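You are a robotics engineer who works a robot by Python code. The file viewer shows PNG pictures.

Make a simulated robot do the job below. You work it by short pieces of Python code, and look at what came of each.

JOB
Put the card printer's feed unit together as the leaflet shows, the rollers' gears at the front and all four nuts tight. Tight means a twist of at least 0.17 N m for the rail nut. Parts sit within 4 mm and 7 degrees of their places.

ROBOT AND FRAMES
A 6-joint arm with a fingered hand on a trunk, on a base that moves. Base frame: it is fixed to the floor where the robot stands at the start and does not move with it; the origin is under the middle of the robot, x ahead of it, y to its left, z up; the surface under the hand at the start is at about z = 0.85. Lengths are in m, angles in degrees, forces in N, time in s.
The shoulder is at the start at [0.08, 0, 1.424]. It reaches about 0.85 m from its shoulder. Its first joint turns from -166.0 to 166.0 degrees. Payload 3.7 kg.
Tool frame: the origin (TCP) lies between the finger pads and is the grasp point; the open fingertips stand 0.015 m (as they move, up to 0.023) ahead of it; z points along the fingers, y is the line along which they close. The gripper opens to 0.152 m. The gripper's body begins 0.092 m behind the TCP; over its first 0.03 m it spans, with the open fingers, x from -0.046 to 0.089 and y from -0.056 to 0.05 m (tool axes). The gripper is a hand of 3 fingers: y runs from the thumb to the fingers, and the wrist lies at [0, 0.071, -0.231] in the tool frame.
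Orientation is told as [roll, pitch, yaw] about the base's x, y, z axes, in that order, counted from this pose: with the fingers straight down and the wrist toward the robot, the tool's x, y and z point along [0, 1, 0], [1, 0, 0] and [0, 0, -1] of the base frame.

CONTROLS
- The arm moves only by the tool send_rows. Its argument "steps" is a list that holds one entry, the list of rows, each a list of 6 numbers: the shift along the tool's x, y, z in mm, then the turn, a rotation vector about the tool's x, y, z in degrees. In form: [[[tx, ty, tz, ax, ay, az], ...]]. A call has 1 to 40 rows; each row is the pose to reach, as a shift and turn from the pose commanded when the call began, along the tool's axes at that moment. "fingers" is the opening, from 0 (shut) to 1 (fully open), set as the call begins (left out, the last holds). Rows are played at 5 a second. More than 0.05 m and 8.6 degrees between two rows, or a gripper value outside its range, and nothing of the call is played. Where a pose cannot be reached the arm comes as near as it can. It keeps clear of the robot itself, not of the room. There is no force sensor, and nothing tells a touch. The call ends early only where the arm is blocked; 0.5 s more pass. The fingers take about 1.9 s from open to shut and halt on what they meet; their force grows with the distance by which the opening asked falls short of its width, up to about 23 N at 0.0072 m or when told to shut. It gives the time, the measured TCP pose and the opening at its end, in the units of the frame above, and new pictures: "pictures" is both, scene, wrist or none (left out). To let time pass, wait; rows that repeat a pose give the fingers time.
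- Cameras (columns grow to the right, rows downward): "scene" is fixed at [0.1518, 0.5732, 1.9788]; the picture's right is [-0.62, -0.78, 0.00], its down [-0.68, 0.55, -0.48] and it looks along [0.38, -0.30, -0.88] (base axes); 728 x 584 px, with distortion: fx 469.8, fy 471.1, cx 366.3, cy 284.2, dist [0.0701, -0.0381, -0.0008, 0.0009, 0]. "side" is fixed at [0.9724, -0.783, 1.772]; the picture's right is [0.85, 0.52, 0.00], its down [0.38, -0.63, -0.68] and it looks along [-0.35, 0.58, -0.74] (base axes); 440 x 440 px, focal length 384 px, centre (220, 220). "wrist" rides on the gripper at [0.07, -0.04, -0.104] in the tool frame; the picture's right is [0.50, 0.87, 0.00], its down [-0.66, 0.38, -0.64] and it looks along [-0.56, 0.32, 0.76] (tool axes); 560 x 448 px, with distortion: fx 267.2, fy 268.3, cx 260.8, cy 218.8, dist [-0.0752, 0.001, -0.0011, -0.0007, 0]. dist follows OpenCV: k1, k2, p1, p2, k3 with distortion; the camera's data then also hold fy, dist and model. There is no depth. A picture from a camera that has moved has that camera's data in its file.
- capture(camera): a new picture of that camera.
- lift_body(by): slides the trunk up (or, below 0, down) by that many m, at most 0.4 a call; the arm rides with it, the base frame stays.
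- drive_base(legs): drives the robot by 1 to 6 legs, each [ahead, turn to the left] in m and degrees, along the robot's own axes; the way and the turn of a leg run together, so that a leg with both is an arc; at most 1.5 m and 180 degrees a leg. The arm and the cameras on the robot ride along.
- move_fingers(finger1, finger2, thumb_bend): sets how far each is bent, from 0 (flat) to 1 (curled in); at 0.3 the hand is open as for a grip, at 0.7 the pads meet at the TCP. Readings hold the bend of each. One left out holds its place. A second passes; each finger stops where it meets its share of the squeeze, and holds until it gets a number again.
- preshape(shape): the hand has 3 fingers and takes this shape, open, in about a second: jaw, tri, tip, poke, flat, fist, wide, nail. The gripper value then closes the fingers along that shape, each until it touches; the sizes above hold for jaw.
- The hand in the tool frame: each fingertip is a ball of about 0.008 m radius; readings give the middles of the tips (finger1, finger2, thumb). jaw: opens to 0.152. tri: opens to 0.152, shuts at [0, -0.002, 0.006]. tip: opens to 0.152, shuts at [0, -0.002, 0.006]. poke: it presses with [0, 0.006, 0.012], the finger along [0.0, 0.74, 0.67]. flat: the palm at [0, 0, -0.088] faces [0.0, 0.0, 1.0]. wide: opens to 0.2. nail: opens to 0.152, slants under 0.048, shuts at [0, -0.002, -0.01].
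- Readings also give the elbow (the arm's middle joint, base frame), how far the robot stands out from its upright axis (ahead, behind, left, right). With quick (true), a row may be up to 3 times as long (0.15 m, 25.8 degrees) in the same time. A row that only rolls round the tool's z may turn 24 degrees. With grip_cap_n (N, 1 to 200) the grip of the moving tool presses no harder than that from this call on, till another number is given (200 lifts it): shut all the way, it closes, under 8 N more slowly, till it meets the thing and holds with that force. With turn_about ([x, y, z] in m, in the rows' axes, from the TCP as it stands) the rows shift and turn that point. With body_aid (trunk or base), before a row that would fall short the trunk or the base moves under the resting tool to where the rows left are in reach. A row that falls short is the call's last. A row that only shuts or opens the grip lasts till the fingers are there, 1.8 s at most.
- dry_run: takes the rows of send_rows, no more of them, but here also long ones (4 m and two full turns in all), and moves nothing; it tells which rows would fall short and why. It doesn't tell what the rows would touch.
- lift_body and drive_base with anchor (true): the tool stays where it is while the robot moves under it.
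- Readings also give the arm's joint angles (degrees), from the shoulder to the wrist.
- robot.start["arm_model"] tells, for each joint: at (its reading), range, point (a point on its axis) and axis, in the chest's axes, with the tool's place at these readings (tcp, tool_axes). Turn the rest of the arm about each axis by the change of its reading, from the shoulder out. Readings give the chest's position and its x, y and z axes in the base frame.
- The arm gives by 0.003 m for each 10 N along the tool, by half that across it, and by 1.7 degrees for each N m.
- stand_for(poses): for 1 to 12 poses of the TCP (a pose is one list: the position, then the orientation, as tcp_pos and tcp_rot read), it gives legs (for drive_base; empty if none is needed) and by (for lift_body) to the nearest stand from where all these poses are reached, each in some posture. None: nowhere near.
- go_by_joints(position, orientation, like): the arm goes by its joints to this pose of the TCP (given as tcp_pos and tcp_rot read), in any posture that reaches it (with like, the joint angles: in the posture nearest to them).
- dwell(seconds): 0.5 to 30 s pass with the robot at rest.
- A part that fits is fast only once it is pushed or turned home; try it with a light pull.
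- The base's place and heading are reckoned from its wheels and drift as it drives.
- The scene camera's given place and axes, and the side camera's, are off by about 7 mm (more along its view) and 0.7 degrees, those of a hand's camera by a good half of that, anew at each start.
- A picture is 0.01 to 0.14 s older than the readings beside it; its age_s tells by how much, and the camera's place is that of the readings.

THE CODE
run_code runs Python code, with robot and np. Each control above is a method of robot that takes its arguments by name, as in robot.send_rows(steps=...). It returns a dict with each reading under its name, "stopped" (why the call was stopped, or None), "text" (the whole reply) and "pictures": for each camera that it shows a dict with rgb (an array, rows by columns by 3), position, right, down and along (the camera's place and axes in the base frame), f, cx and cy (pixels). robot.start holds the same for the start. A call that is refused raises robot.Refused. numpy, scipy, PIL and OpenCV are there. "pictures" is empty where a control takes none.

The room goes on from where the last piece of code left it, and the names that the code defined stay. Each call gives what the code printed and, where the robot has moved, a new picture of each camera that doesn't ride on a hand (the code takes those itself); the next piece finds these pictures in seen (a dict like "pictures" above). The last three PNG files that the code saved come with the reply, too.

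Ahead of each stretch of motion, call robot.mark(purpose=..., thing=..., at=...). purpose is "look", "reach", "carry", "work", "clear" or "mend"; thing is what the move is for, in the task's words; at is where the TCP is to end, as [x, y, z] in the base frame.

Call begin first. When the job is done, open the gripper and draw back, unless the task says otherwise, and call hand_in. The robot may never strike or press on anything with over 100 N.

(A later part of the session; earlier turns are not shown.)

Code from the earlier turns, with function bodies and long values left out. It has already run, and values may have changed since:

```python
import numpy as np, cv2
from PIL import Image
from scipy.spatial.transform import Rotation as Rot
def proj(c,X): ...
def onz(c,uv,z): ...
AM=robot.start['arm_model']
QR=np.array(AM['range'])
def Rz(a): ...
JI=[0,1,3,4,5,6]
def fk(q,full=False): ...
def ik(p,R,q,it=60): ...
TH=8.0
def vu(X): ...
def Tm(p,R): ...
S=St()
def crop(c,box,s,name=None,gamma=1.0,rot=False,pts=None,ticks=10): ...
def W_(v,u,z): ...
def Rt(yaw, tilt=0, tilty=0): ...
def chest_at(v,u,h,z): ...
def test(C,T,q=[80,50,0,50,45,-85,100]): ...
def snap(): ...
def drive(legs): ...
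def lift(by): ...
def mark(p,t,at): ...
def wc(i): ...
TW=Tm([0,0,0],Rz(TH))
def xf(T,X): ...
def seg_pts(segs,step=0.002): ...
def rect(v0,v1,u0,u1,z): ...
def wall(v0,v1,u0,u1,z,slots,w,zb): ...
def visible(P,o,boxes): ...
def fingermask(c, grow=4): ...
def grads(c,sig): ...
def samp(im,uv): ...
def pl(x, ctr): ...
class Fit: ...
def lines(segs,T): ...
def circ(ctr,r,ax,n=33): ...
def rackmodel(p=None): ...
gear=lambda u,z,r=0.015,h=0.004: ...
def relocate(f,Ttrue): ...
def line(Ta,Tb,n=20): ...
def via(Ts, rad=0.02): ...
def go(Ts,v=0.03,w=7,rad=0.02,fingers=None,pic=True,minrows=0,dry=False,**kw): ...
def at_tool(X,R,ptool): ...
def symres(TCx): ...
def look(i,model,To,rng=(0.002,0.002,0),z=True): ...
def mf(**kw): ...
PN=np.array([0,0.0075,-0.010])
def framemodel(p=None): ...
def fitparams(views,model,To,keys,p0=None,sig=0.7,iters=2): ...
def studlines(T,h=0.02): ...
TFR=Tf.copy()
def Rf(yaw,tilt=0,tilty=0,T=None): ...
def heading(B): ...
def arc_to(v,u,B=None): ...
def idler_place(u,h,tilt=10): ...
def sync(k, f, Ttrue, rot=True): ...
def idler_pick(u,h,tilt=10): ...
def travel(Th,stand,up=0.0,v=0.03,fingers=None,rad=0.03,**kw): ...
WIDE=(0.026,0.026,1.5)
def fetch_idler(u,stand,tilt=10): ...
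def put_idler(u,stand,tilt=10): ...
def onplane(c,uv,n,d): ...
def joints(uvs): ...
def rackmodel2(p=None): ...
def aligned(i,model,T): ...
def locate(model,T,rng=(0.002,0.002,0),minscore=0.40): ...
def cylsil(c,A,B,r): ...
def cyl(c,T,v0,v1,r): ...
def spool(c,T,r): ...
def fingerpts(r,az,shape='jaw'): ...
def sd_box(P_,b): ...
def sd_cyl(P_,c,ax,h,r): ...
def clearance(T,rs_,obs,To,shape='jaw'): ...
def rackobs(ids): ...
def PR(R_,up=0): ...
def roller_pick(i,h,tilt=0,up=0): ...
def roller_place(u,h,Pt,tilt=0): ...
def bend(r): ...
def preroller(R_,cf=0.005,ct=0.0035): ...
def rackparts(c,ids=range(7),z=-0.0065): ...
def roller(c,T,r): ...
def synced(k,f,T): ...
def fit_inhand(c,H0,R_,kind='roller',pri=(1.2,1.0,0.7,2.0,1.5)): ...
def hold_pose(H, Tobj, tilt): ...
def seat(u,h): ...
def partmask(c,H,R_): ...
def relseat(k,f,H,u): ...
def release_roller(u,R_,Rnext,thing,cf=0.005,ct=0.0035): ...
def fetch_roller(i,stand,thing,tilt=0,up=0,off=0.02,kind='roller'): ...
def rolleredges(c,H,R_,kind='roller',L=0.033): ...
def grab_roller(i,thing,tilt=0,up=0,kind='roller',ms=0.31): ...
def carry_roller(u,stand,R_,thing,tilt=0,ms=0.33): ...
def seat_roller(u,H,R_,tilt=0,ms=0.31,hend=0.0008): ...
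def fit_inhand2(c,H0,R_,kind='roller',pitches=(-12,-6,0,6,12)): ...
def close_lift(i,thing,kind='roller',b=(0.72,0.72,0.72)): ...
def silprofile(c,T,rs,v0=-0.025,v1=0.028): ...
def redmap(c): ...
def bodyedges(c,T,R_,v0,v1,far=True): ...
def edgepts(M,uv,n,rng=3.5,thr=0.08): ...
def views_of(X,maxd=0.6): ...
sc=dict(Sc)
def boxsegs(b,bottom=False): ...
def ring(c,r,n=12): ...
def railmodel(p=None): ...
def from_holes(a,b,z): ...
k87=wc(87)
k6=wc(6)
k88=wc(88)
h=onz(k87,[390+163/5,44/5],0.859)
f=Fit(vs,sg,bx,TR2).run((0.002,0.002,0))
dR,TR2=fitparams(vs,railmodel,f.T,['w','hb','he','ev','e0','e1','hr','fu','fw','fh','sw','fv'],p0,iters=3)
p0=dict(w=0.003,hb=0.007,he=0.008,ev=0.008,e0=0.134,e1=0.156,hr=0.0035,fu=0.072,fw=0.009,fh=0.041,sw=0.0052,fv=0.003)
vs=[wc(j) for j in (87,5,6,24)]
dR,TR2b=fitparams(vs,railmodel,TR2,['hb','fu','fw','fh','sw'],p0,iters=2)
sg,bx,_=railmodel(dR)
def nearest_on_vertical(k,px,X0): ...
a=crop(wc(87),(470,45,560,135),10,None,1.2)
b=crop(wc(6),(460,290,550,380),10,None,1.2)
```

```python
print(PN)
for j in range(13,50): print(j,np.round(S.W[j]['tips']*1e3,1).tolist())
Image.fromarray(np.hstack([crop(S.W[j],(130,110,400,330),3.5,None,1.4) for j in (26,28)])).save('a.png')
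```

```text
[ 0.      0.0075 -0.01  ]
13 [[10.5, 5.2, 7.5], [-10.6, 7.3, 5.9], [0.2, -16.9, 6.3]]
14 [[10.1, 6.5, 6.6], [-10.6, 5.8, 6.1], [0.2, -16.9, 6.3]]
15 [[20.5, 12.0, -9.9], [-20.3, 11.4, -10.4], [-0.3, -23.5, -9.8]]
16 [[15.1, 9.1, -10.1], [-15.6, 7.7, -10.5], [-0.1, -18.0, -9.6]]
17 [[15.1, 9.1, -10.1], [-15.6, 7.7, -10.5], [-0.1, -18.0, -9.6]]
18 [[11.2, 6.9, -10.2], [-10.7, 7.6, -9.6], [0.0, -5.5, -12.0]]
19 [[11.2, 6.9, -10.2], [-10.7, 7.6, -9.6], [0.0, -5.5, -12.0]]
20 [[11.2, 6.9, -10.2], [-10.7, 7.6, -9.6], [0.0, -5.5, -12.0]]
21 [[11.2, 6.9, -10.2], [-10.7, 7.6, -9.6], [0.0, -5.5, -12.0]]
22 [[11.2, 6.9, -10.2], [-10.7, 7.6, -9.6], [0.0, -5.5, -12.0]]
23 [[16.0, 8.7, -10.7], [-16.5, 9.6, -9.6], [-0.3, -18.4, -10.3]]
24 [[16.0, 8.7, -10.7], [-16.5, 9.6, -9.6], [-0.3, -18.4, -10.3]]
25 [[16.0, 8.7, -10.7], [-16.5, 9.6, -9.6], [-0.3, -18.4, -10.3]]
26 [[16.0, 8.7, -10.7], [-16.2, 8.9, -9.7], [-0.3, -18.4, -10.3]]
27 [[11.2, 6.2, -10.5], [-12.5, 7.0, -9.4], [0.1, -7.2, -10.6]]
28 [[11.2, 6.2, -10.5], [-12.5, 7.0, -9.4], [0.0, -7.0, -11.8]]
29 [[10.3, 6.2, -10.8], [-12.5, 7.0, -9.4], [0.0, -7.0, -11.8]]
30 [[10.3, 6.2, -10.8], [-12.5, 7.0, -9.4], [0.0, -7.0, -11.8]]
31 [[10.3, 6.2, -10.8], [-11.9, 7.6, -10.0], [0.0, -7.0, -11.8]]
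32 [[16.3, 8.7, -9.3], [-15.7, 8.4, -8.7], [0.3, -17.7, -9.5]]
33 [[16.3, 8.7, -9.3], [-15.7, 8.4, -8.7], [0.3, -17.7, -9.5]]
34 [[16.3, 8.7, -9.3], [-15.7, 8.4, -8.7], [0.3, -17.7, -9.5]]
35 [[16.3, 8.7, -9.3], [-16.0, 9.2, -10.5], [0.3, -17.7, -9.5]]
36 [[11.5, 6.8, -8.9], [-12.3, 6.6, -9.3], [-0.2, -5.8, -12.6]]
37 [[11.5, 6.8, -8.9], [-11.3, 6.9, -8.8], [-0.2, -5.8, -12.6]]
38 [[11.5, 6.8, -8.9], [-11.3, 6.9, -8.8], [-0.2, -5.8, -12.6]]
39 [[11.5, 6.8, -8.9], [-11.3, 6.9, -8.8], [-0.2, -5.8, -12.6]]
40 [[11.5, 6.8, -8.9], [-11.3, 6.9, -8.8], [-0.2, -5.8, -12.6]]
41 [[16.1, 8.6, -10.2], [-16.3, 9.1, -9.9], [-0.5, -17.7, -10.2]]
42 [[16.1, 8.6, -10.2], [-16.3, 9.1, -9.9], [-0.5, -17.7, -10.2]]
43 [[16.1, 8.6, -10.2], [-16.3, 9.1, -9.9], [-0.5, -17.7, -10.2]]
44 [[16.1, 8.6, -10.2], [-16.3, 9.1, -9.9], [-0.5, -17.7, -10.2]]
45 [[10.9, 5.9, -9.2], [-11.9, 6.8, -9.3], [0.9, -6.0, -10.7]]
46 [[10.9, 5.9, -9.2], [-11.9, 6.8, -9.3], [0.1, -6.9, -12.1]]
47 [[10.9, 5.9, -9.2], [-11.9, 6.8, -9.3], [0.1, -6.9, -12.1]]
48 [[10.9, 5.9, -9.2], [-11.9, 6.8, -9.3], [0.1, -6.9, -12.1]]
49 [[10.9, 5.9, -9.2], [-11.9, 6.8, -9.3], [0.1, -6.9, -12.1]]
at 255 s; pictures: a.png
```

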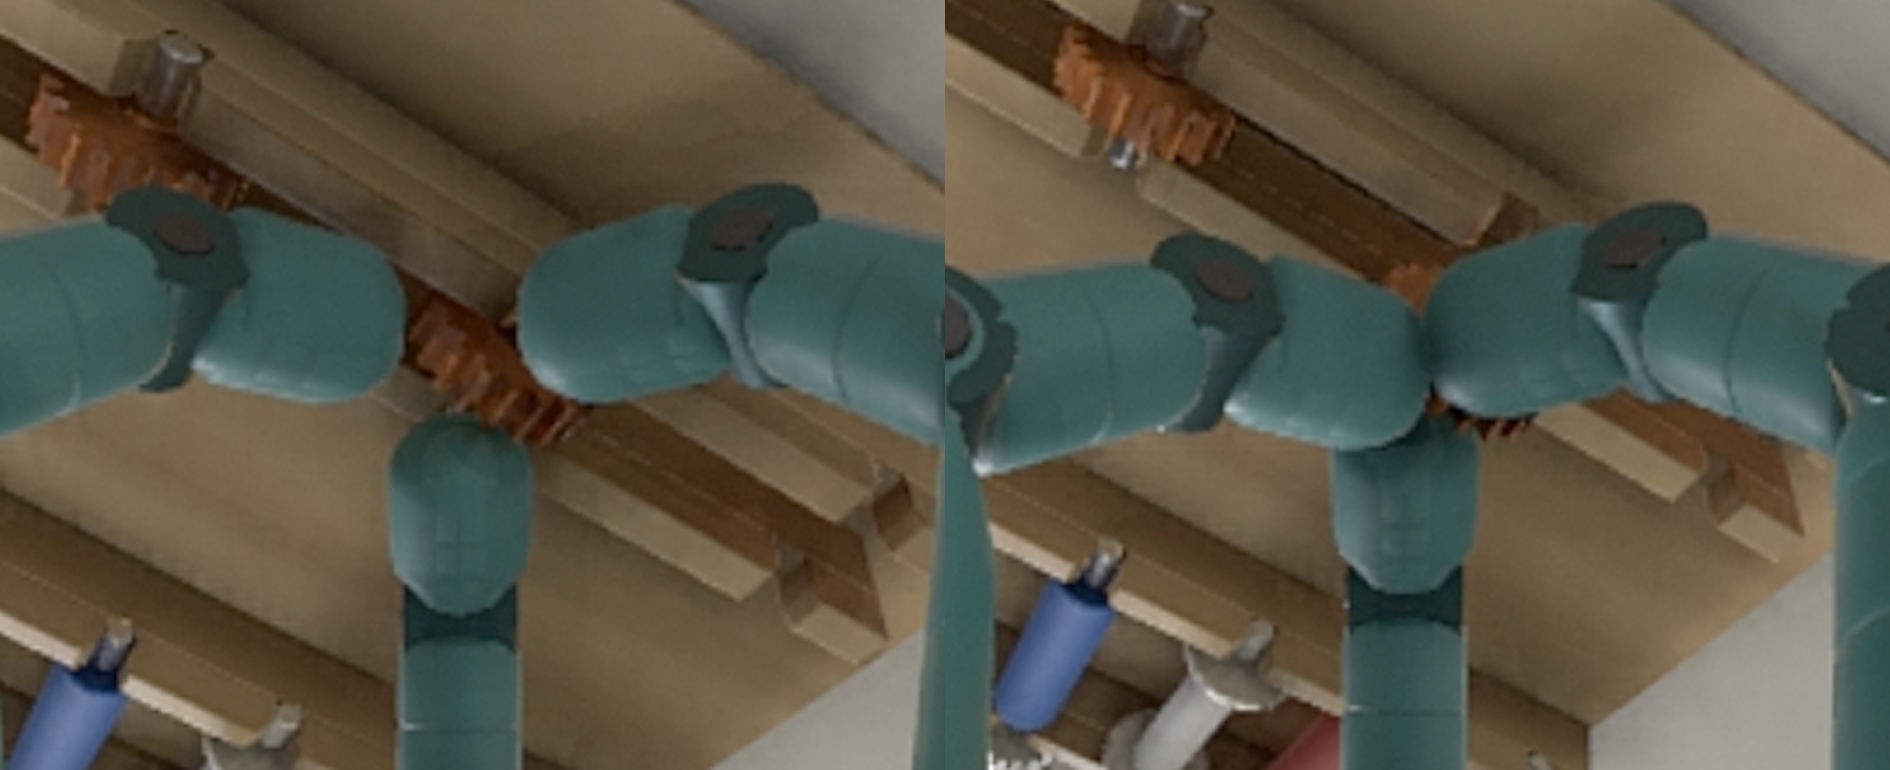

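```python
print([vu(onz(sc,[245+x/5,195+y/5],0.857)) for x,y in [(195,492),(267,466),(172,430),(248,405)]])
print(QR)
dR.update(w=0.003,hb=0.008,he=0.008,fu=0.074,fw=0.0097,fh=0.041,sw=0.0054)
RL=railmodel(dR)[:2]
TR2=Tm(W_(0.7595,0.2430,0.8512),Rz(TH+3.15))
PB=np.array([0,-0.001,-0.010])   # tool point on the bar's middle plane, at the height of the tip centres
def rail_pick(T,h,flip=False): return at_tool(xf(T,[0,0,h]),T[:3,:3]@TW[:3,:3].T@Rt(-180 if not flip else 0),PB)
def shoulder(v,u,h): return chest_at(v,u,h,S.zc)
q0=[110,30,0,90,20,-100,170]
print('rail2 pick')
for v in (0.2,0.15):
  for u in (0.28,0.34,0.40):
    print(v,u,[test(shoulder(v,u,90),rail_pick(TR2,h),q0) for h in (0.008,0.07,0.13)])
print('frame')
for v in (0.15,0.10,0.05):
  for u in (-0.52,-0.45,-0.38,-0.31):
    print(v,u,[test(shoulder(v,u,85),rail_pick(TFR@Tm([0.038,0,0],np.eye(3)),h),q0) for h in (0.008,0.08)])
```

```text
[array([0.8156, 0.265 , 0.857 ]), array([0.7989, 0.2275, 0.857 ]), array([0.8537, 0.2477, 0.857 ]), array([0.8349, 0.2085, 0.857 ])]
[[-164.  164.]
 [ -66.  124.]
 [   0.    0.]
 [   2.  147.]
 [-164.  164.]
 [-115.   55.]
 [-172.  172.]]
rail2 pick
0.2 0.28 [([164, 33, 44, -164, 6, 172], np.float64(0.3317)), ([164, 43, 35, -164, 7, 172], np.float64(0.3315)), ([164, 53, 28, -164, 9, 172], np.float64(0.3296))]
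0.2 0.34 [([164, 34, 40, -164, 1, 172], np.float64(0.3698)), ([164, 44, 30, -164, 1, 172], np.float64(0.3694)), ([164, 54, 24, -164, 4, 172], np.float64(0.3673))]
0.2 0.4 [([164, 35, 35, -164, -4, 172], np.float64(0.4147)), ([164, 45, 26, -164, -3, 172], np.float64(0.4142)), ([164, 55, 20, -164, 0, 172], np.float64(0.412))]
0.15 0.28 [([164, 27, 59, -84, 28, 126], np.float64(0.2796)), ([164, 38, 47, -78, 28, 121], np.float64(0.2796)), ([164, 48, 39, -84, 28, 127], np.float64(0.2796))]
0.15 0.34 [([164, 30, 56, -164, 13, 172], np.float64(0.3639)), ([164, 40, 46, -164, 13, 172], np.float64(0.3641)), ([164, 49, 33, -69, 32, 105], np.float64(0.3597))]
0.15 0.4 [([164, 31, 53, -164, 9, 172], np.float64(0.4092)), ([164, 41, 43, -164, 9, 172], np.float64(0.4094)), ([164, 50, 35, -164, 11, 172], np.float64(0.4073))]
frame
0.15 -0.52 [([164, 45, 19, -164, -7, 172], np.float64(0.3189)), ([164, 56, 12, -164, -3, 172], np.float64(0.3175))]
0.15 -0.45 [([164, 45, 17, -164, -11, 172], np.float64(0.36)), ([164, 57, 9, -164, -7, 172], np.float64(0.3581))]
0.15 -0.38 [([164, 45, 14, -164, -14, 172], np.float64(0.4104)), ([164, 57, 7, -164, -10, 172], np.float64(0.4084))]
0.15 -0.31 [([164, 46, 12, -164, -17, 172], np.float64(0.4668)), ([164, 58, 4, -164, -14, 172], np.float64(0.4651))]
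0.1 -0.52 [([164, 42, 35, -164, 6, 172], np.float64(0.3154)), ([164, 53, 27, -164, 9, 172], np.float64(0.3136))]
0.1 -0.45 [([164, 43, 32, -164, 2, 172], np.float64(0.3555)), ([164, 54, 24, -164, 5, 172], np.float64(0.3532))]
0.1 -0.38 [([164, 43, 29, -164, -2, 172], np.float64(0.4058)), ([164, 55, 21, -164, 1, 172], np.float64(0.4034))]
0.1 -0.31 [([164, 44, 26, -164, -6, 172], np.float64(0.4629)), ([164, 55, 18, -164, -3, 172], np.float64(0.4606))]
0.05 -0.52 [([164, 37, 47, -78, 26, 122], np.float64(0.2382)), ([164, 48, 38, -85, 26, 130], np.float64(0.2382))]
0.05 -0.45 [([164, 38, 47, -164, 13, 172], np.float64(0.3475)), ([164, 49, 34, -70, 31, 108], np.float64(0.331))]
0.05 -0.38 [([164, 39, 46, -164, 10, 172], np.float64(0.3975)), ([164, 50, 36, -164, 12, 172], np.float64(0.3953))]
0.05 -0.31 [([164, 40, 42, -164, 6, 172], np.float64(0.4551)), ([164, 51, 34, -164, 8, 172], np.float64(0.4527))]
at 255 s; pictures: none, as the robot has not moved
```

```python
def cont(C,T,q=None,n=14,yawdir=None):
    q=np.array(S.last['joint angles'] if q is None else q,float); p0,R0=fk(q); D=np.linalg.inv(C)@T
    rv=Rot.from_matrix(D[:3,:3]@R0.T).as_rotvec()
    c0=np.array([np.hypot(*p0[:2]),np.arctan2(p0[1],p0[0]),p0[2]]); p1=D[:3,3]; c1=np.array([np.hypot(*p1[:2]),np.arctan2(p1[1],p1[0]),p1[2]])
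    for t in np.linspace(0,1,n)[1:]:
        c=c0*(1-t)+c1*t; q,e=ik(np.array([c[0]*np.cos(c[1]),c[0]*np.sin(c[1]),c[2]]),Rot.from_rotvec(rv*t).as_matrix()@R0,q,80)
    return np.round(q[JI]).astype(int).tolist(),round(float(e),4)
print('rail2 pick')
for v in (0.2,0.15):
  for u in (0.28,0.34,0.40):
    print(v,u,[cont(shoulder(v,u,90),rail_pick(TR2,h)) for h in (0.008,0.07,0.13)])
print('frame')
for v in (0.15,0.10,0.05):
  for u in (-0.52,-0.45,-0.38,-0.31):
    print(v,u,[cont(shoulder(v,u,85),rail_pick(TFR@Tm([0.038,0,0],np.eye(3)),h)) for h in (0.008,0.08)])
```

```text
rail2 pick
0.2 0.28 [([164, 33, 40, -24, 29, 64], 0.2777), ([164, 43, 30, -25, 29, 65], 0.2777), ([164, 53, 23, 145, 2, -105], 0.2774)]
0.2 0.34 [([164, 34, 35, -27, 35, 59], 0.3621), ([164, 44, 25, -28, 35, 60], 0.3621), ([164, 54, 18, 144, -3, -112], 0.3618)]
0.2 0.4 [([164, 35, 29, 149, -10, -127], 0.4506), ([164, 45, 20, 147, -10, -125], 0.4506), ([164, 55, 13, 141, -9, -118], 0.4506)]
0.15 0.28 [([164, 27, 59, 96, 2, -54], 0.2795), ([164, -9, 147, 48, -54, -2], 0.2894), ([164, 48, 39, 96, 2, -53], 0.2795)]
0.15 0.34 [([164, 29, 52, 115, -1, -79], 0.3596), ([164, -12, 147, 51, -61, -11], 0.3828), ([164, -9, 147, 47, -76, -9], 0.4112)]
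0.15 0.4 [([164, 31, 46, 124, -6, -95], 0.4425), ([164, -15, 147, 53, -68, -20], 0.4715), ([164, -11, 147, 49, -81, -17], 0.4844)]
frame
0.15 -0.52 [([164, 45, 19, -164, -7, 172], 0.3189), ([164, 56, 12, -164, -3, 172], 0.3175)]
0.15 -0.45 [([164, 45, 17, -164, -11, 172], 0.36), ([164, 57, 9, -164, -7, 172], 0.3581)]
0.15 -0.38 [([164, 45, 9, -21, 47, 36], 0.4611), ([164, 57, 2, -26, 45, 42], 0.457)]
0.15 -0.31 [([164, 45, 4, 145, -21, -149], 0.5847), ([164, 58, 2, 148, -22, -141], 0.5622)]
0.1 -0.52 [([164, 42, 30, -16, 28, 59], 0.2407), ([164, 53, 22, -28, 27, 70], 0.2407)]
0.1 -0.45 [([164, 42, 27, -26, 34, 59], 0.3381), ([164, 54, 18, 146, -2, -112], 0.3378)]
0.1 -0.38 [([164, 43, 23, 147, -10, -124], 0.4392), ([164, 55, 14, 140, -9, -116], 0.4392)]
0.1 -0.31 [([164, 44, 18, 139, -15, -128], 0.5466), ([164, 56, 10, 133, -15, -122], 0.5467)]
0.05 -0.52 [([164, 37, 47, 103, 5, -58], 0.2381), ([164, 48, 38, 95, 4, -50], 0.2381)]
0.05 -0.45 [([164, -12, 147, 51, -57, -9], 0.3495), ([164, 49, 34, 110, -1, -72], 0.3309)]
0.05 -0.38 [([164, -14, 147, 54, -64, -19], 0.4472), ([164, -10, 147, 49, -79, -16], 0.4682)]
0.05 -0.31 [([164, -15, 147, 56, -69, -29], 0.538), ([164, 52, 25, 117, -12, -97], 0.5247)]
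at 255 s; pictures: none, as the robot has not moved
```

```python
print(robot.start['arm_model'])
import dis,types
def gl(fn):
    s=set()
    def rec(co):
        for ins in dis.get_instructions(co):
            if ins.opname in('LOAD_GLOBAL','LOAD_NAME'): s.add(ins.argval)
        for c in co.co_consts:
            if isinstance(c,types.CodeType): rec(c)
    rec(fn.__code__); return s
used={}
for n_,fn in list(globals().items()):
    if isinstance(fn,types.FunctionType) and fn.__globals__ is globals():
        for x_ in gl(fn):
            if x_ in globals() and not isinstance(globals()[x_],(types.FunctionType,types.ModuleType,type)): used.setdefault(x_,[]).append(n_)
print({k_:v_[:4] for k_,v_ in used.items()})
```

```text
{'at': [25.53, 76.9, 0.0, 2.29, -17.83, -115.17, -27.89], 'range': [[-164.0, 164.0], [-66.0, 124.0], [0.0, 0.0], [2.0, 147.0], [-164.0, 164.0], [-115.0, 55.0], [-172.0, 172.0]], 'point': [[0.0799, 0.0001, 0.0983], [0.0799, 0.0001, 0.0001], [0.1699, -0.0428, -0.0231], [0.3871, -0.1465, -0.0431], [0.4554, -0.1792, -0.0933], [0.6131, -0.2545, -0.1266], [0.5682, -0.2545, -0.1803]], 'axis': [[0.0, -0.0001, -1.0], [-0.4309, -0.9024, 0.0001], [0.0, 0.0, 0.0], [-0.4309, -0.9024, 0.0001], [0.8864, -0.4233, -0.1874], [-0.3584, -0.8838, 0.3008], [-0.6421, -0.0005, -0.7666]], 'slides': [False, False, False, False, False, False, False], 'tcp': [0.5426, -0.2546, -0.3572], 'tool_axes': [[-0.0002, 1.0, -0.0005], [1.0, 0.0002, 0.0009], [0.0009, -0.0005, -1.0]]}
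{'R0': ['Rrpy', 'rpyR'], 'JI': ['fk', 'ik', 'ikpath', 'test'], 'PT': ['fk'], 'q0': ['fk'], 'AM': ['fk'], 'TA': ['fk'], 'AX': ['fk'], 'QR': ['ik'], 'V': ['vu', 'W_', 'ortho_vu'], 'U': ['vu', 'W_', 'ortho_vu', 'fetch_roller'], 'S': ['chestT', 'ikpath', 'jpath', 'send'], 'robot': ['send', 'snap', 'mark', 'gbj'], 'TC': ['snap', 'fakecam', 'toolcam', 'cams'], 'TH': ['Rt', 'chest_at', 'drive', 'ypr'], 'W0': ['fakecam', 'symres'], 'OB': ['add'], 'S0': ['cams'], 'D0': ['cams'], 'names': ['resf'], 'OBu': ['resf'], 'pri': ['resf'], 'CS': ['wc'], 'TCc': ['wc', 'fingermask', 'fit_inhand', 'partmask'], 'TRK': ['idler_pick', 'fetch_idler', 'rackparts', 'roller_pick'], 'PN': ['idler_pick', 'idler_place', 'put_idler'], 'nrm': ['symres'], 'TW': ['Rf', 'rail_pick'], 'TFR': ['Rf', 'idler_place', 'put_idler', 'roller_place'], 'RK': ['fetch_idler', 'fetch_roller', 'grab_roller', 'close_lift'], 'WIDE': ['fetch_idler', 'put_idler', 'fetch_roller', 'carry_roller'], 'FR': ['put_idler', 'seat_roller', 'release_roller', 'carry_roller'], 'kt': ['joints'], 'ex': ['joints'], 'RAD': ['rackparts', 'rackobs', 'roller_pick', 'fetch_roller'], 'VR': ['rackparts', 'rackobs', 'roller_pick', 'fetch_roller'], 'rb2': ['rackobs'], 'RF': ['PR', 'preroller'], 'fs': ['seat_roller', 'carry_roller'], 'H': ['Hx'], 'PB': ['rail_pick']}
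at 255 s; pictures: none, as the robot has not moved
```

```python
q0=np.array(AM['at'],float)
p_,R_=fk(S.last['joint angles']); print(np.round((p_+[0,0,S.zc]-S.rel[:3,3])*1e3,1))
print('rail2 pick')
for v in (0.2,0.15):
  for u in (0.28,0.34,0.40):
    print(v,u,[cont(shoulder(v,u,90),rail_pick(TR2,h)) for h in (0.008,0.07,0.13)])
print('frame')
for v in (0.15,0.10,0.05):
  for u in (-0.52,-0.45,-0.38,-0.31):
    print(v,u,[cont(shoulder(v,u,85),rail_pick(TFR@Tm([0.038,0,0],np.eye(3)),h)) for h in (0.008,0.08)])
```

```text
[ 0.  -0.4  0.2]
rail2 pick
0.2 0.28 [([104, 38, 55, 13, -55, 159], 0.0), ([104, 39, 67, 12, -68, 162], 0.0), ([104, 42, 75, 11, -78, 164], 0.0)]
0.2 0.34 [([110, 43, 45, 19, -52, 150], 0.0), ([110, 43, 60, 16, -66, 155], 0.0), ([110, 45, 68, 15, -76, 158], 0.0)]
0.2 0.4 [([116, 55, 20, 28, -43, 136], 0.0), ([116, 49, 47, 21, -62, 146], 0.0), ([116, 50, 58, 19, -73, 151], 0.0)]
0.15 0.28 [([103, 57, 17, 16, -36, 155], 0.023), ([103, 51, 42, 12, -55, 161], 0.0), ([103, 52, 54, 11, -67, 164], 0.0)]
0.15 0.34 [([109, 56, 20, 18, -40, 149], 0.0271), ([109, 59, 26, 18, -49, 151], 0.0), ([109, 56, 44, 15, -64, 156], 0.0)]
0.15 0.4 [([114, 65, 2, 24, -33, 139], 0.0484), ([114, 60, 25, 20, -50, 146], 0.02), ([114, 69, 17, 22, -51, 144], 0.0)]
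frame
0.15 -0.52 [([103, 27, 87, 11, -75, 164], 0.0), ([103, 32, 95, 11, -88, 167], 0.0)]
0.15 -0.45 [([111, 31, 79, 16, -74, 156], 0.0), ([111, 36, 87, 16, -86, 159], 0.0)]
0.15 -0.38 [([118, 38, 66, 21, -70, 147], 0.0), ([118, 41, 76, 20, -82, 151], 0.0)]
0.15 -0.31 [([125, 48, 46, 27, -64, 136], 0.0), ([125, 50, 59, 24, -76, 143], 0.0)]
0.1 -0.52 [([101, 35, 71, 10, -68, 165], 0.0), ([101, 39, 81, 10, -81, 167], 0.0)]
0.1 -0.45 [([109, 40, 62, 16, -65, 156], 0.0), ([109, 43, 72, 15, -78, 159], 0.0)]
0.1 -0.38 [([115, 49, 45, 21, -60, 145], 0.0), ([115, 50, 58, 19, -73, 151], 0.0)]
0.1 -0.31 [([121, 61, 19, 27, -50, 133], 0.0193), ([121, 62, 32, 25, -62, 139], 0.0)]
0.05 -0.52 [([100, 46, 50, 10, -58, 164], 0.0), ([100, 48, 62, 9, -71, 167], 0.0)]
0.05 -0.45 [([107, 54, 34, 17, -51, 153], 0.0), ([107, 53, 51, 14, -67, 158], 0.0)]
0.05 -0.38 [([113, 60, 22, 21, -47, 145], 0.0226), ([113, 65, 25, 21, -55, 147], 0.0)]
0.05 -0.31 [([119, 62, 19, 21, -48, 141], 0.062), ([119, 69, 19, 22, -55, 141], 0.038)]
at 255 s; pictures: none, as the robot has not moved
```

```python
mark('reach','rail',rail_pick(TR2,0.006)[:3,3])
Th=rail_pick(TR2,0.10)
leg,Bn=arc_to(0.20,0.30)
go([S.B@np.linalg.inv(Bn)@Th],dry=True)
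travel(Th,(0.20,0.30),up=0.012,fingers=0.237)
k,f=look(-1,RL,TR2,WIDE); print(S.last['fingertips'])
crop(k,(0,0,560,448),3,'a.png',1.2,pts=lines(RL[0],f.T));
```

```text
ik worst 0.0000 min [  78.   36.   72.   13. -107.  112.] max [102.  40.  83.  33. -74. 161.] end [102.  40.  72.  13. -74. 161.]
every row is in reach
fingertips at the last pose, as now bent (base frame): [[0.769, -0.707, 0.934], [0.762, -0.671, 0.934], [0.812, -0.681, 0.935]]
leg [1.066 2.484] heading 86.1
ik worst 0.0000 min [  77.   36.   72.   13. -108.  113.] max [102.  40.  84.  33. -74. 161.] end [102.  40.  72.  13. -74. 161.]
t 258.0 stop None open 0.0358 bend [0.66, 0.66, 0.52] q [102.5, 40.3, 0.0, 71.2, 13.0, -73.7, 161.1] trunk [-0.707, 0.133]
t 263.3 stop None open 0.0358 bend [0.66, 0.66, 0.52] q [102.4, 40.2, 0.0, 71.2, 13.0, -73.7, 160.9] trunk [-0.707, 0.133]
base [0.1972 0.3038 0.    ] 86.24 [0.1312, 0.3671, 95.7]
pic 96 cmd [0.7559 0.2478 0.9412] [   0.      0.   -176.74] | cam [-0.2, 0.2, 0.1] [0.2, -0.06, 0.23] fk [0.0, -0.1, -0.5] [0.19, 0.02, 0.3] tcp [0.7, 1.1, -0.8]
fit 0.463 median 0.153 dv,du mm [-1.7  3.8] yaw 0.1 dz [1.1] n [273]
[[0.0233, 0.012, -0.0107], [-0.0221, 0.0134, -0.0102], [-0.0005, -0.0269, -0.0105]]
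at 263 s; pictures: scene, side, a.png
```

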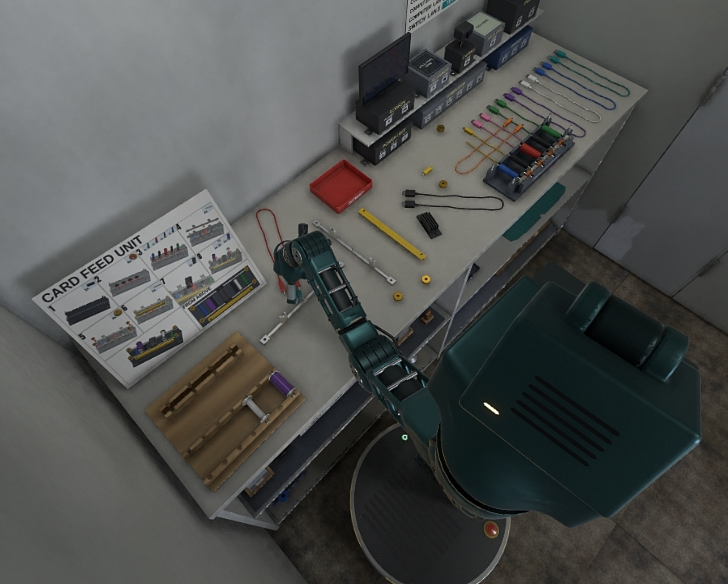

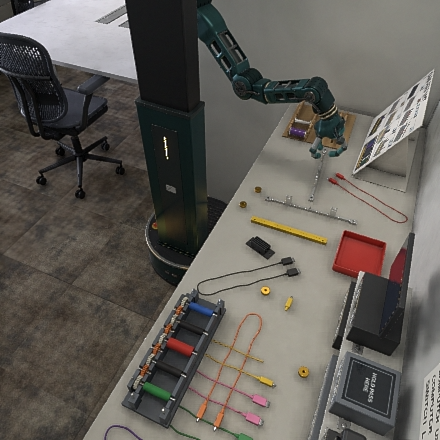

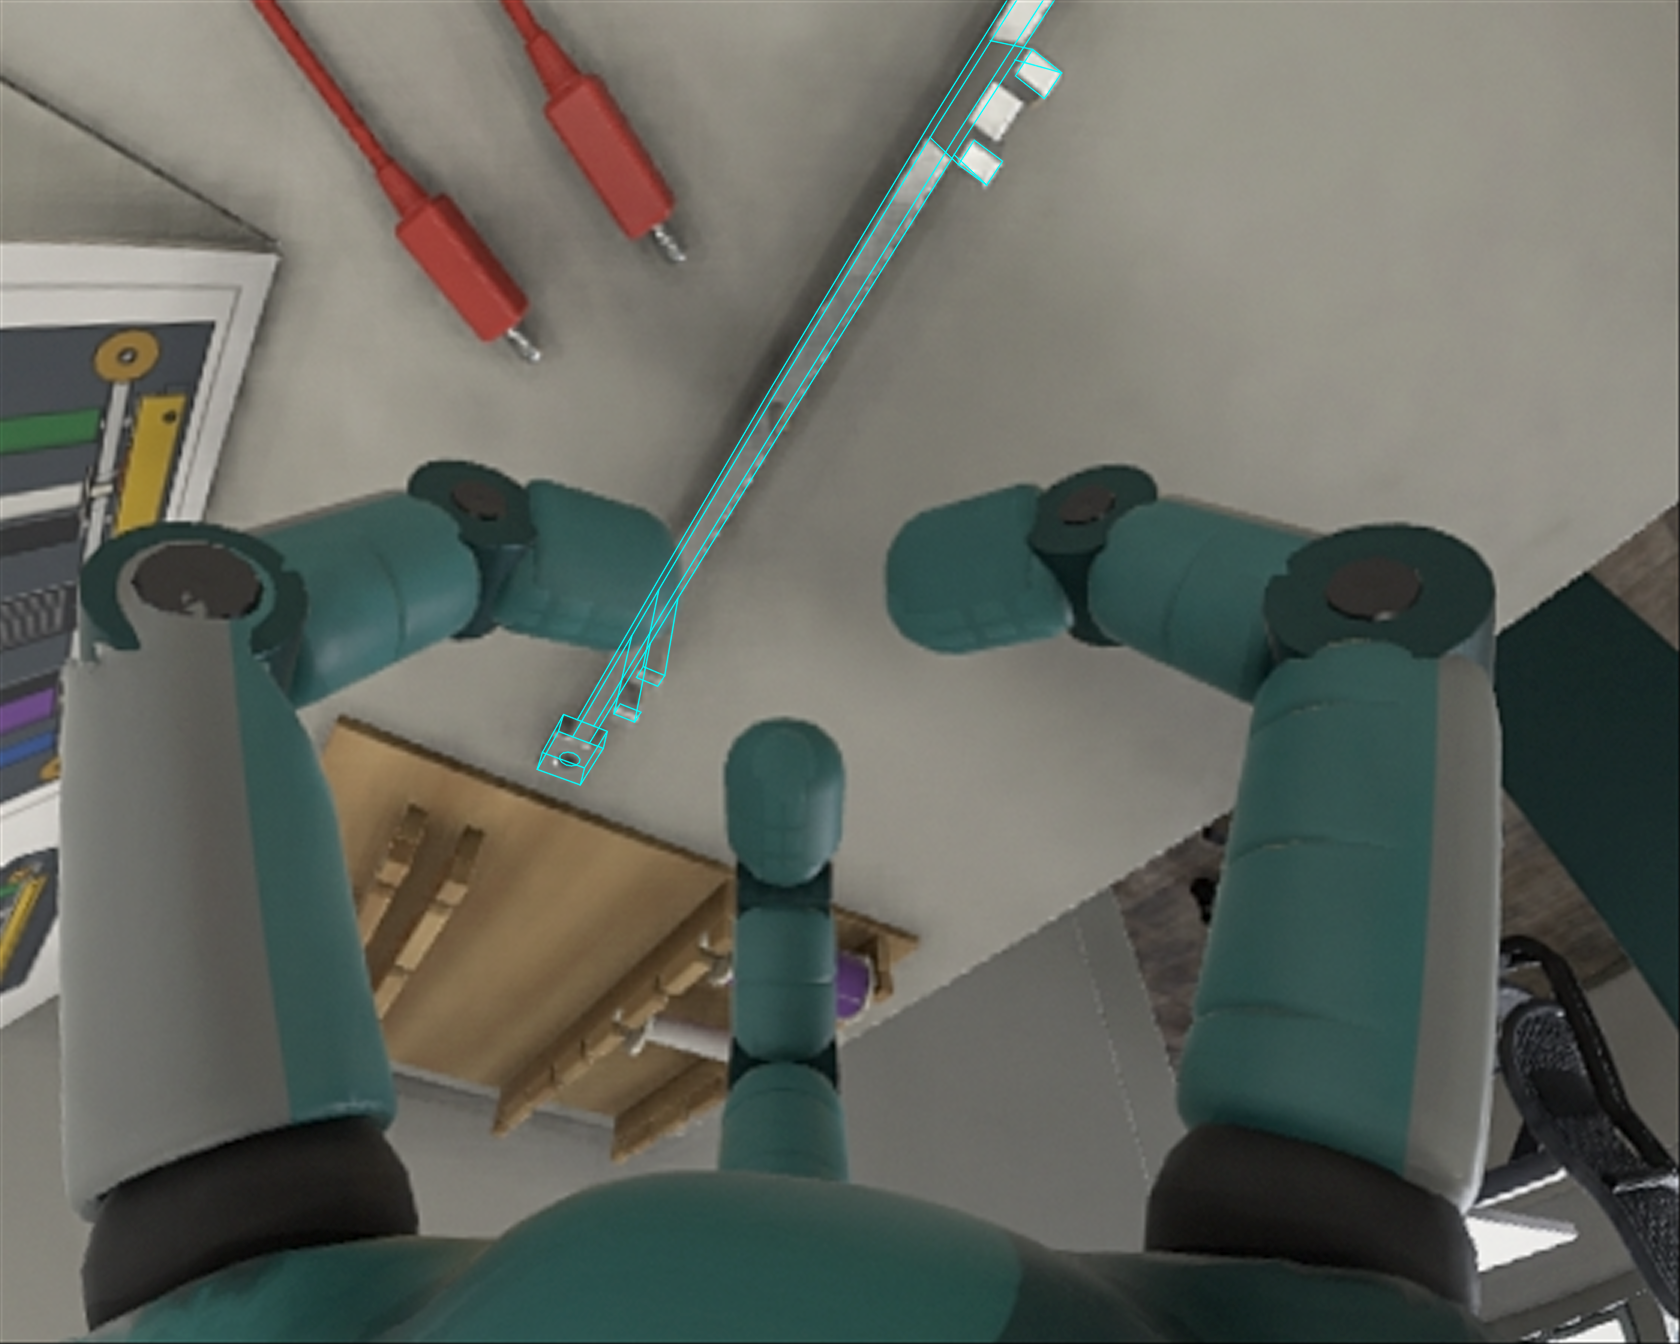

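```python
sync(k,f,TR2)
go([rail_pick(TR2,0.06),rail_pick(TR2,0.028)],v=0.022)
k,f=look(-1,RL,TR2)
dR2,Tx=fitparams([wc(96),wc(97)],railmodel,f.T,['w','hb','he','ev','e0','e1','hr','fu','fw','fh','sw','fv'],dR,iters=2)
sg=railmodel(dR2)[0]
a=crop(k,(270,0,400,130),7,None,1.2,pts=lines(sg,Tx)); b=crop(k,(150,225,250,325),9.1,None,1.2,pts=lines(sg,Tx))
Image.fromarray(np.hstack([a[:909],b[:909]])).save('a.png')
a=crop(k,(270,0,400,130),7,None,1.2); b=crop(k,(150,225,250,325),9.1,None,1.2)
Image.fromarray(np.hstack([a[:909],b[:909]])).save('b.png')
```

```text
base [0.1993 0.301  0.    ] 86.14 object seen higher by mm 1.1
sync shift mm [-0.1  0.  -1.2] [ 0.19 -0.02  0.26]
ik worst 0.0000 min [102.  38.  59.  13. -72. 157.] max [102.  40.  70.  14. -60. 161.] end [102.  38.  59.  14. -60. 157.]
t 265.3 stop None open 0.0358 bend [0.66, 0.66, 0.52] q [102.4, 38.6, 0.0, 58.9, 14.5, -60.1, 157.4] trunk [-0.707, 0.133]
pic 97 cmd [0.7585 0.2429 0.8692] [   0.      0.   -176.85] | cam [0.2, 0.5, -0.3] [0.33, -0.14, 0.28] fk [1.3, -0.6, 1.4] [0.09, -0.1, 0.25] tcp [1.2, 0.9, 1.8]
fit 0.364 median 0.215 dv,du mm [1.4 0.4] yaw -0.23 dz [1.5] n [452]
0.4021 [0.7591 0.2432 0.8509] 3.13 {'w': np.float64(3.31), 'hb': np.float64(5.52), 'he': np.float64(8.94), 'ev': np.float64(8.26), 'e0': np.float64(134.74), 'e1': np.float64(156.25), 'hr': np.float64(2.85), 'fu': np.float64(74.19), 'fw': np.float64(10.12), 'fh': np.float64(39.72), 'sw': np.float64(5.84), 'fv': np.float64(3.33)}
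0.4193 [0.7581 0.2445 0.8503] 3.09 {'w': np.float64(3.36), 'hb': np.float64(3.1), 'he': np.float64(9.54), 'ev': np.float64(7.71), 'e0': np.float64(134.8), 'e1': np.float64(156.53), 'hr': np.float64(1.73), 'fu': np.float64(75.5), 'fw': np.float64(10.19), 'fh': np.float64(38.15), 'sw': np.float64(6.04), 'fv': np.float64(3.4)}
at 265 s; pictures: scene, side, a.png, b.png
```

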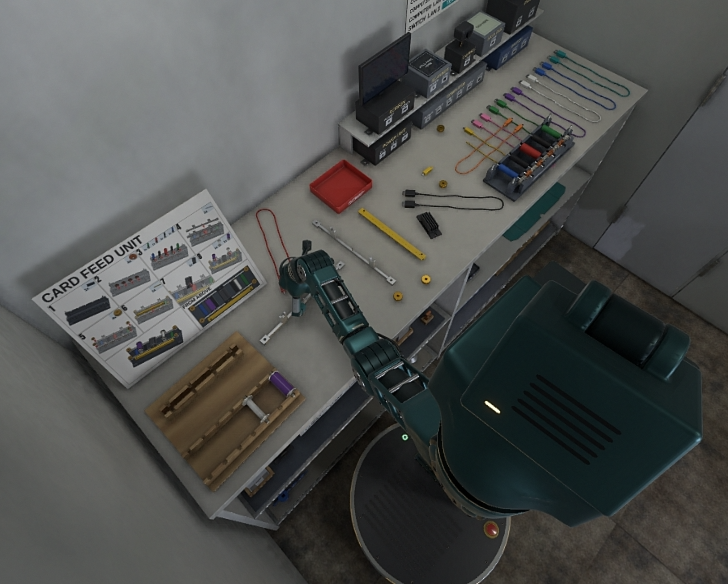

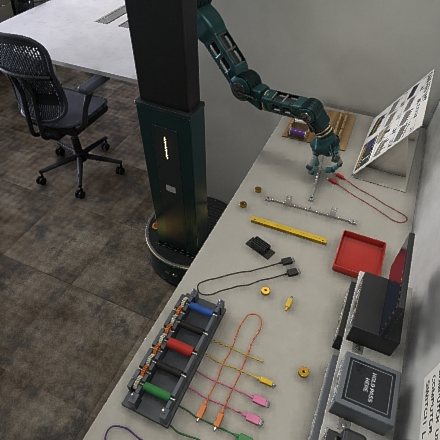

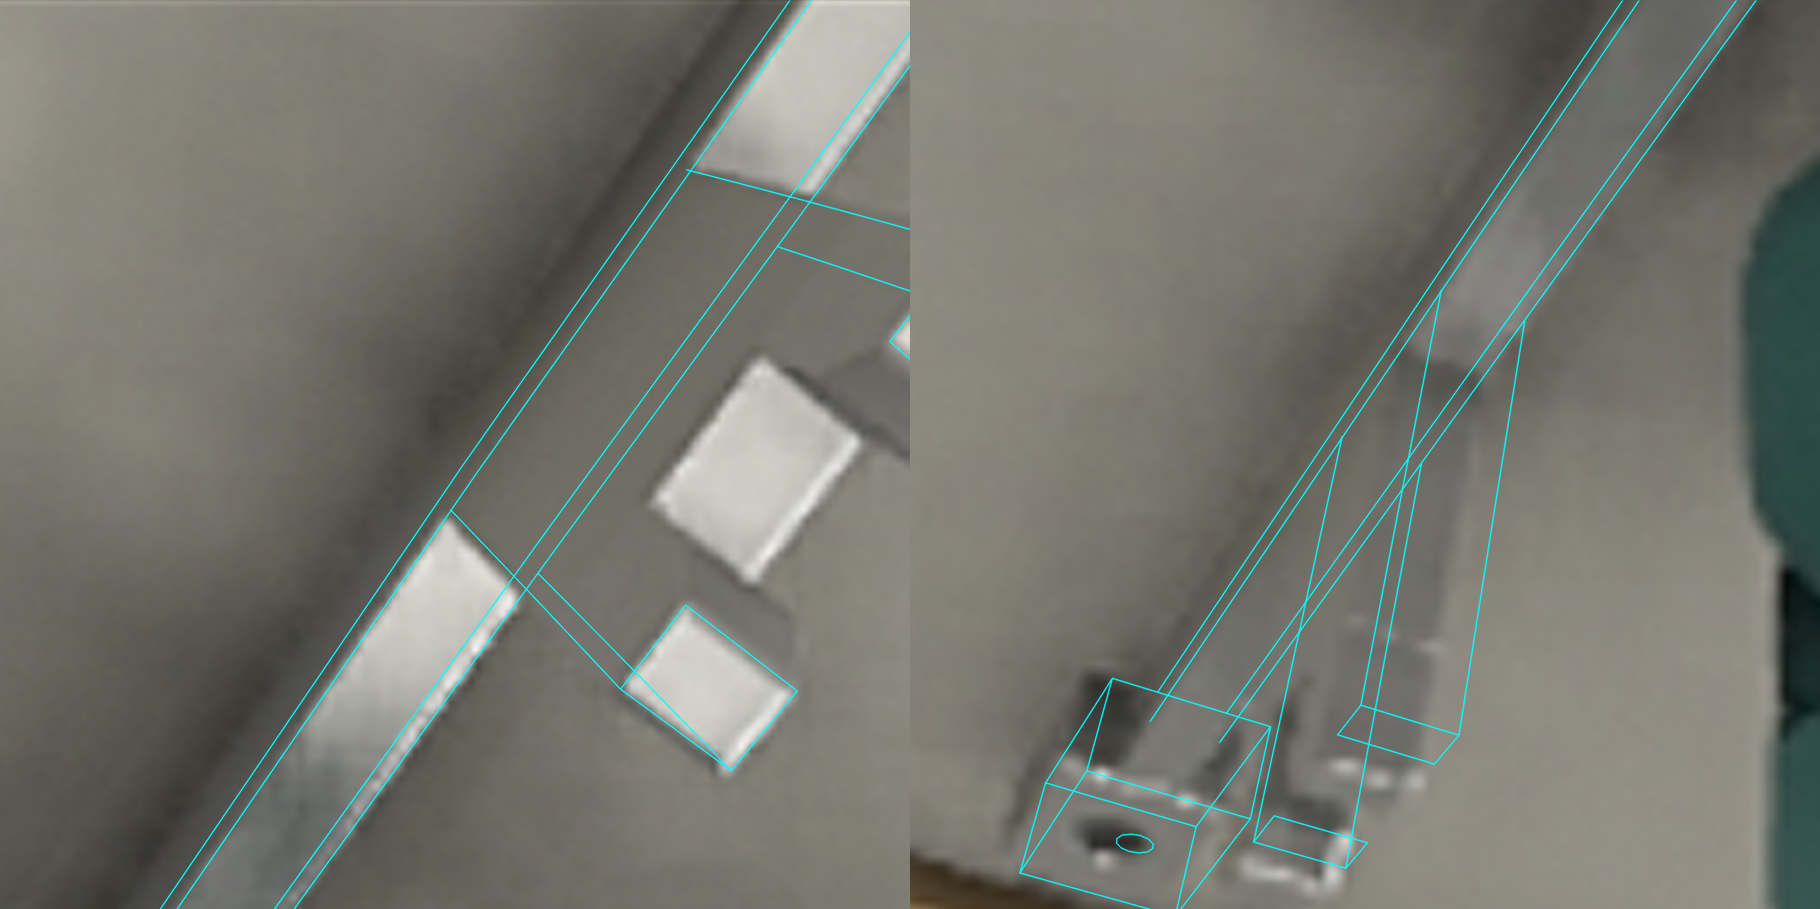

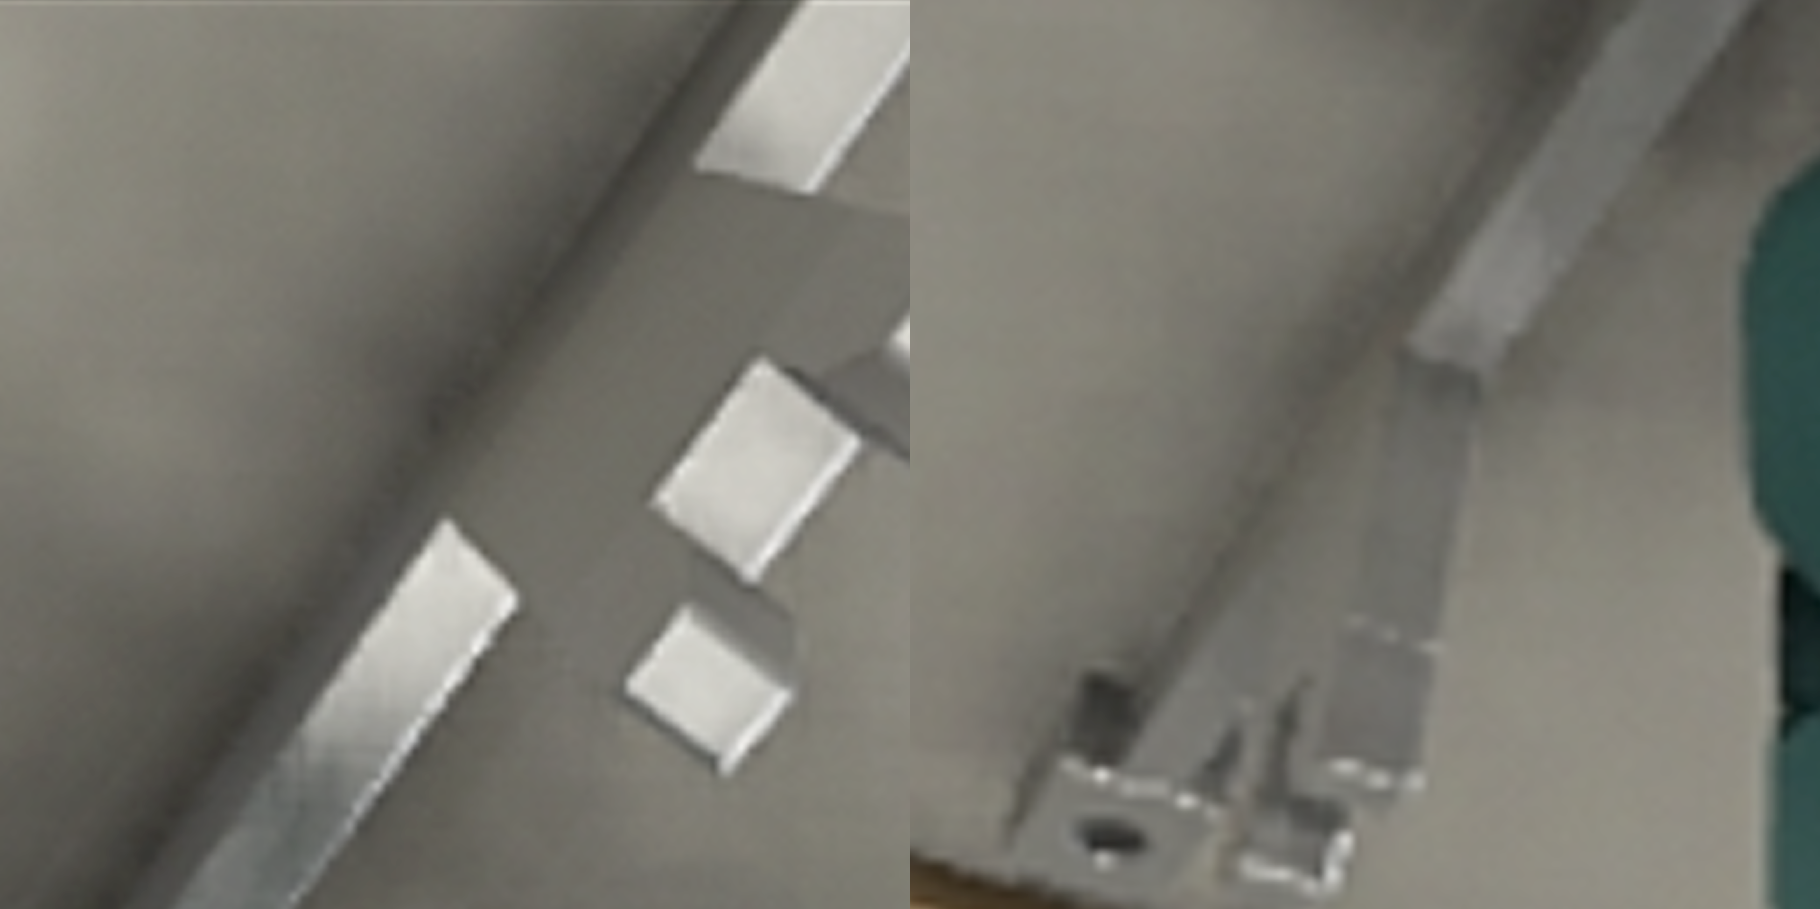

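```python
k96=wc(96);k97=wc(97)
a=crop(k96,(295,0,375,80),11,None,1.0); b=crop(k96,(165,185,245,265),11,None,1.0)
Image.fromarray(np.hstack([a,b])).save('a.png')
a=crop(k97,(360,0,440,80),11,None,1.0); b=crop(k97,(225,140,305,220),11,None,1.3)
Image.fromarray(np.hstack([a,b])).save('b.png')
```

```text
at 265 s; pictures: a.png, b.png
```

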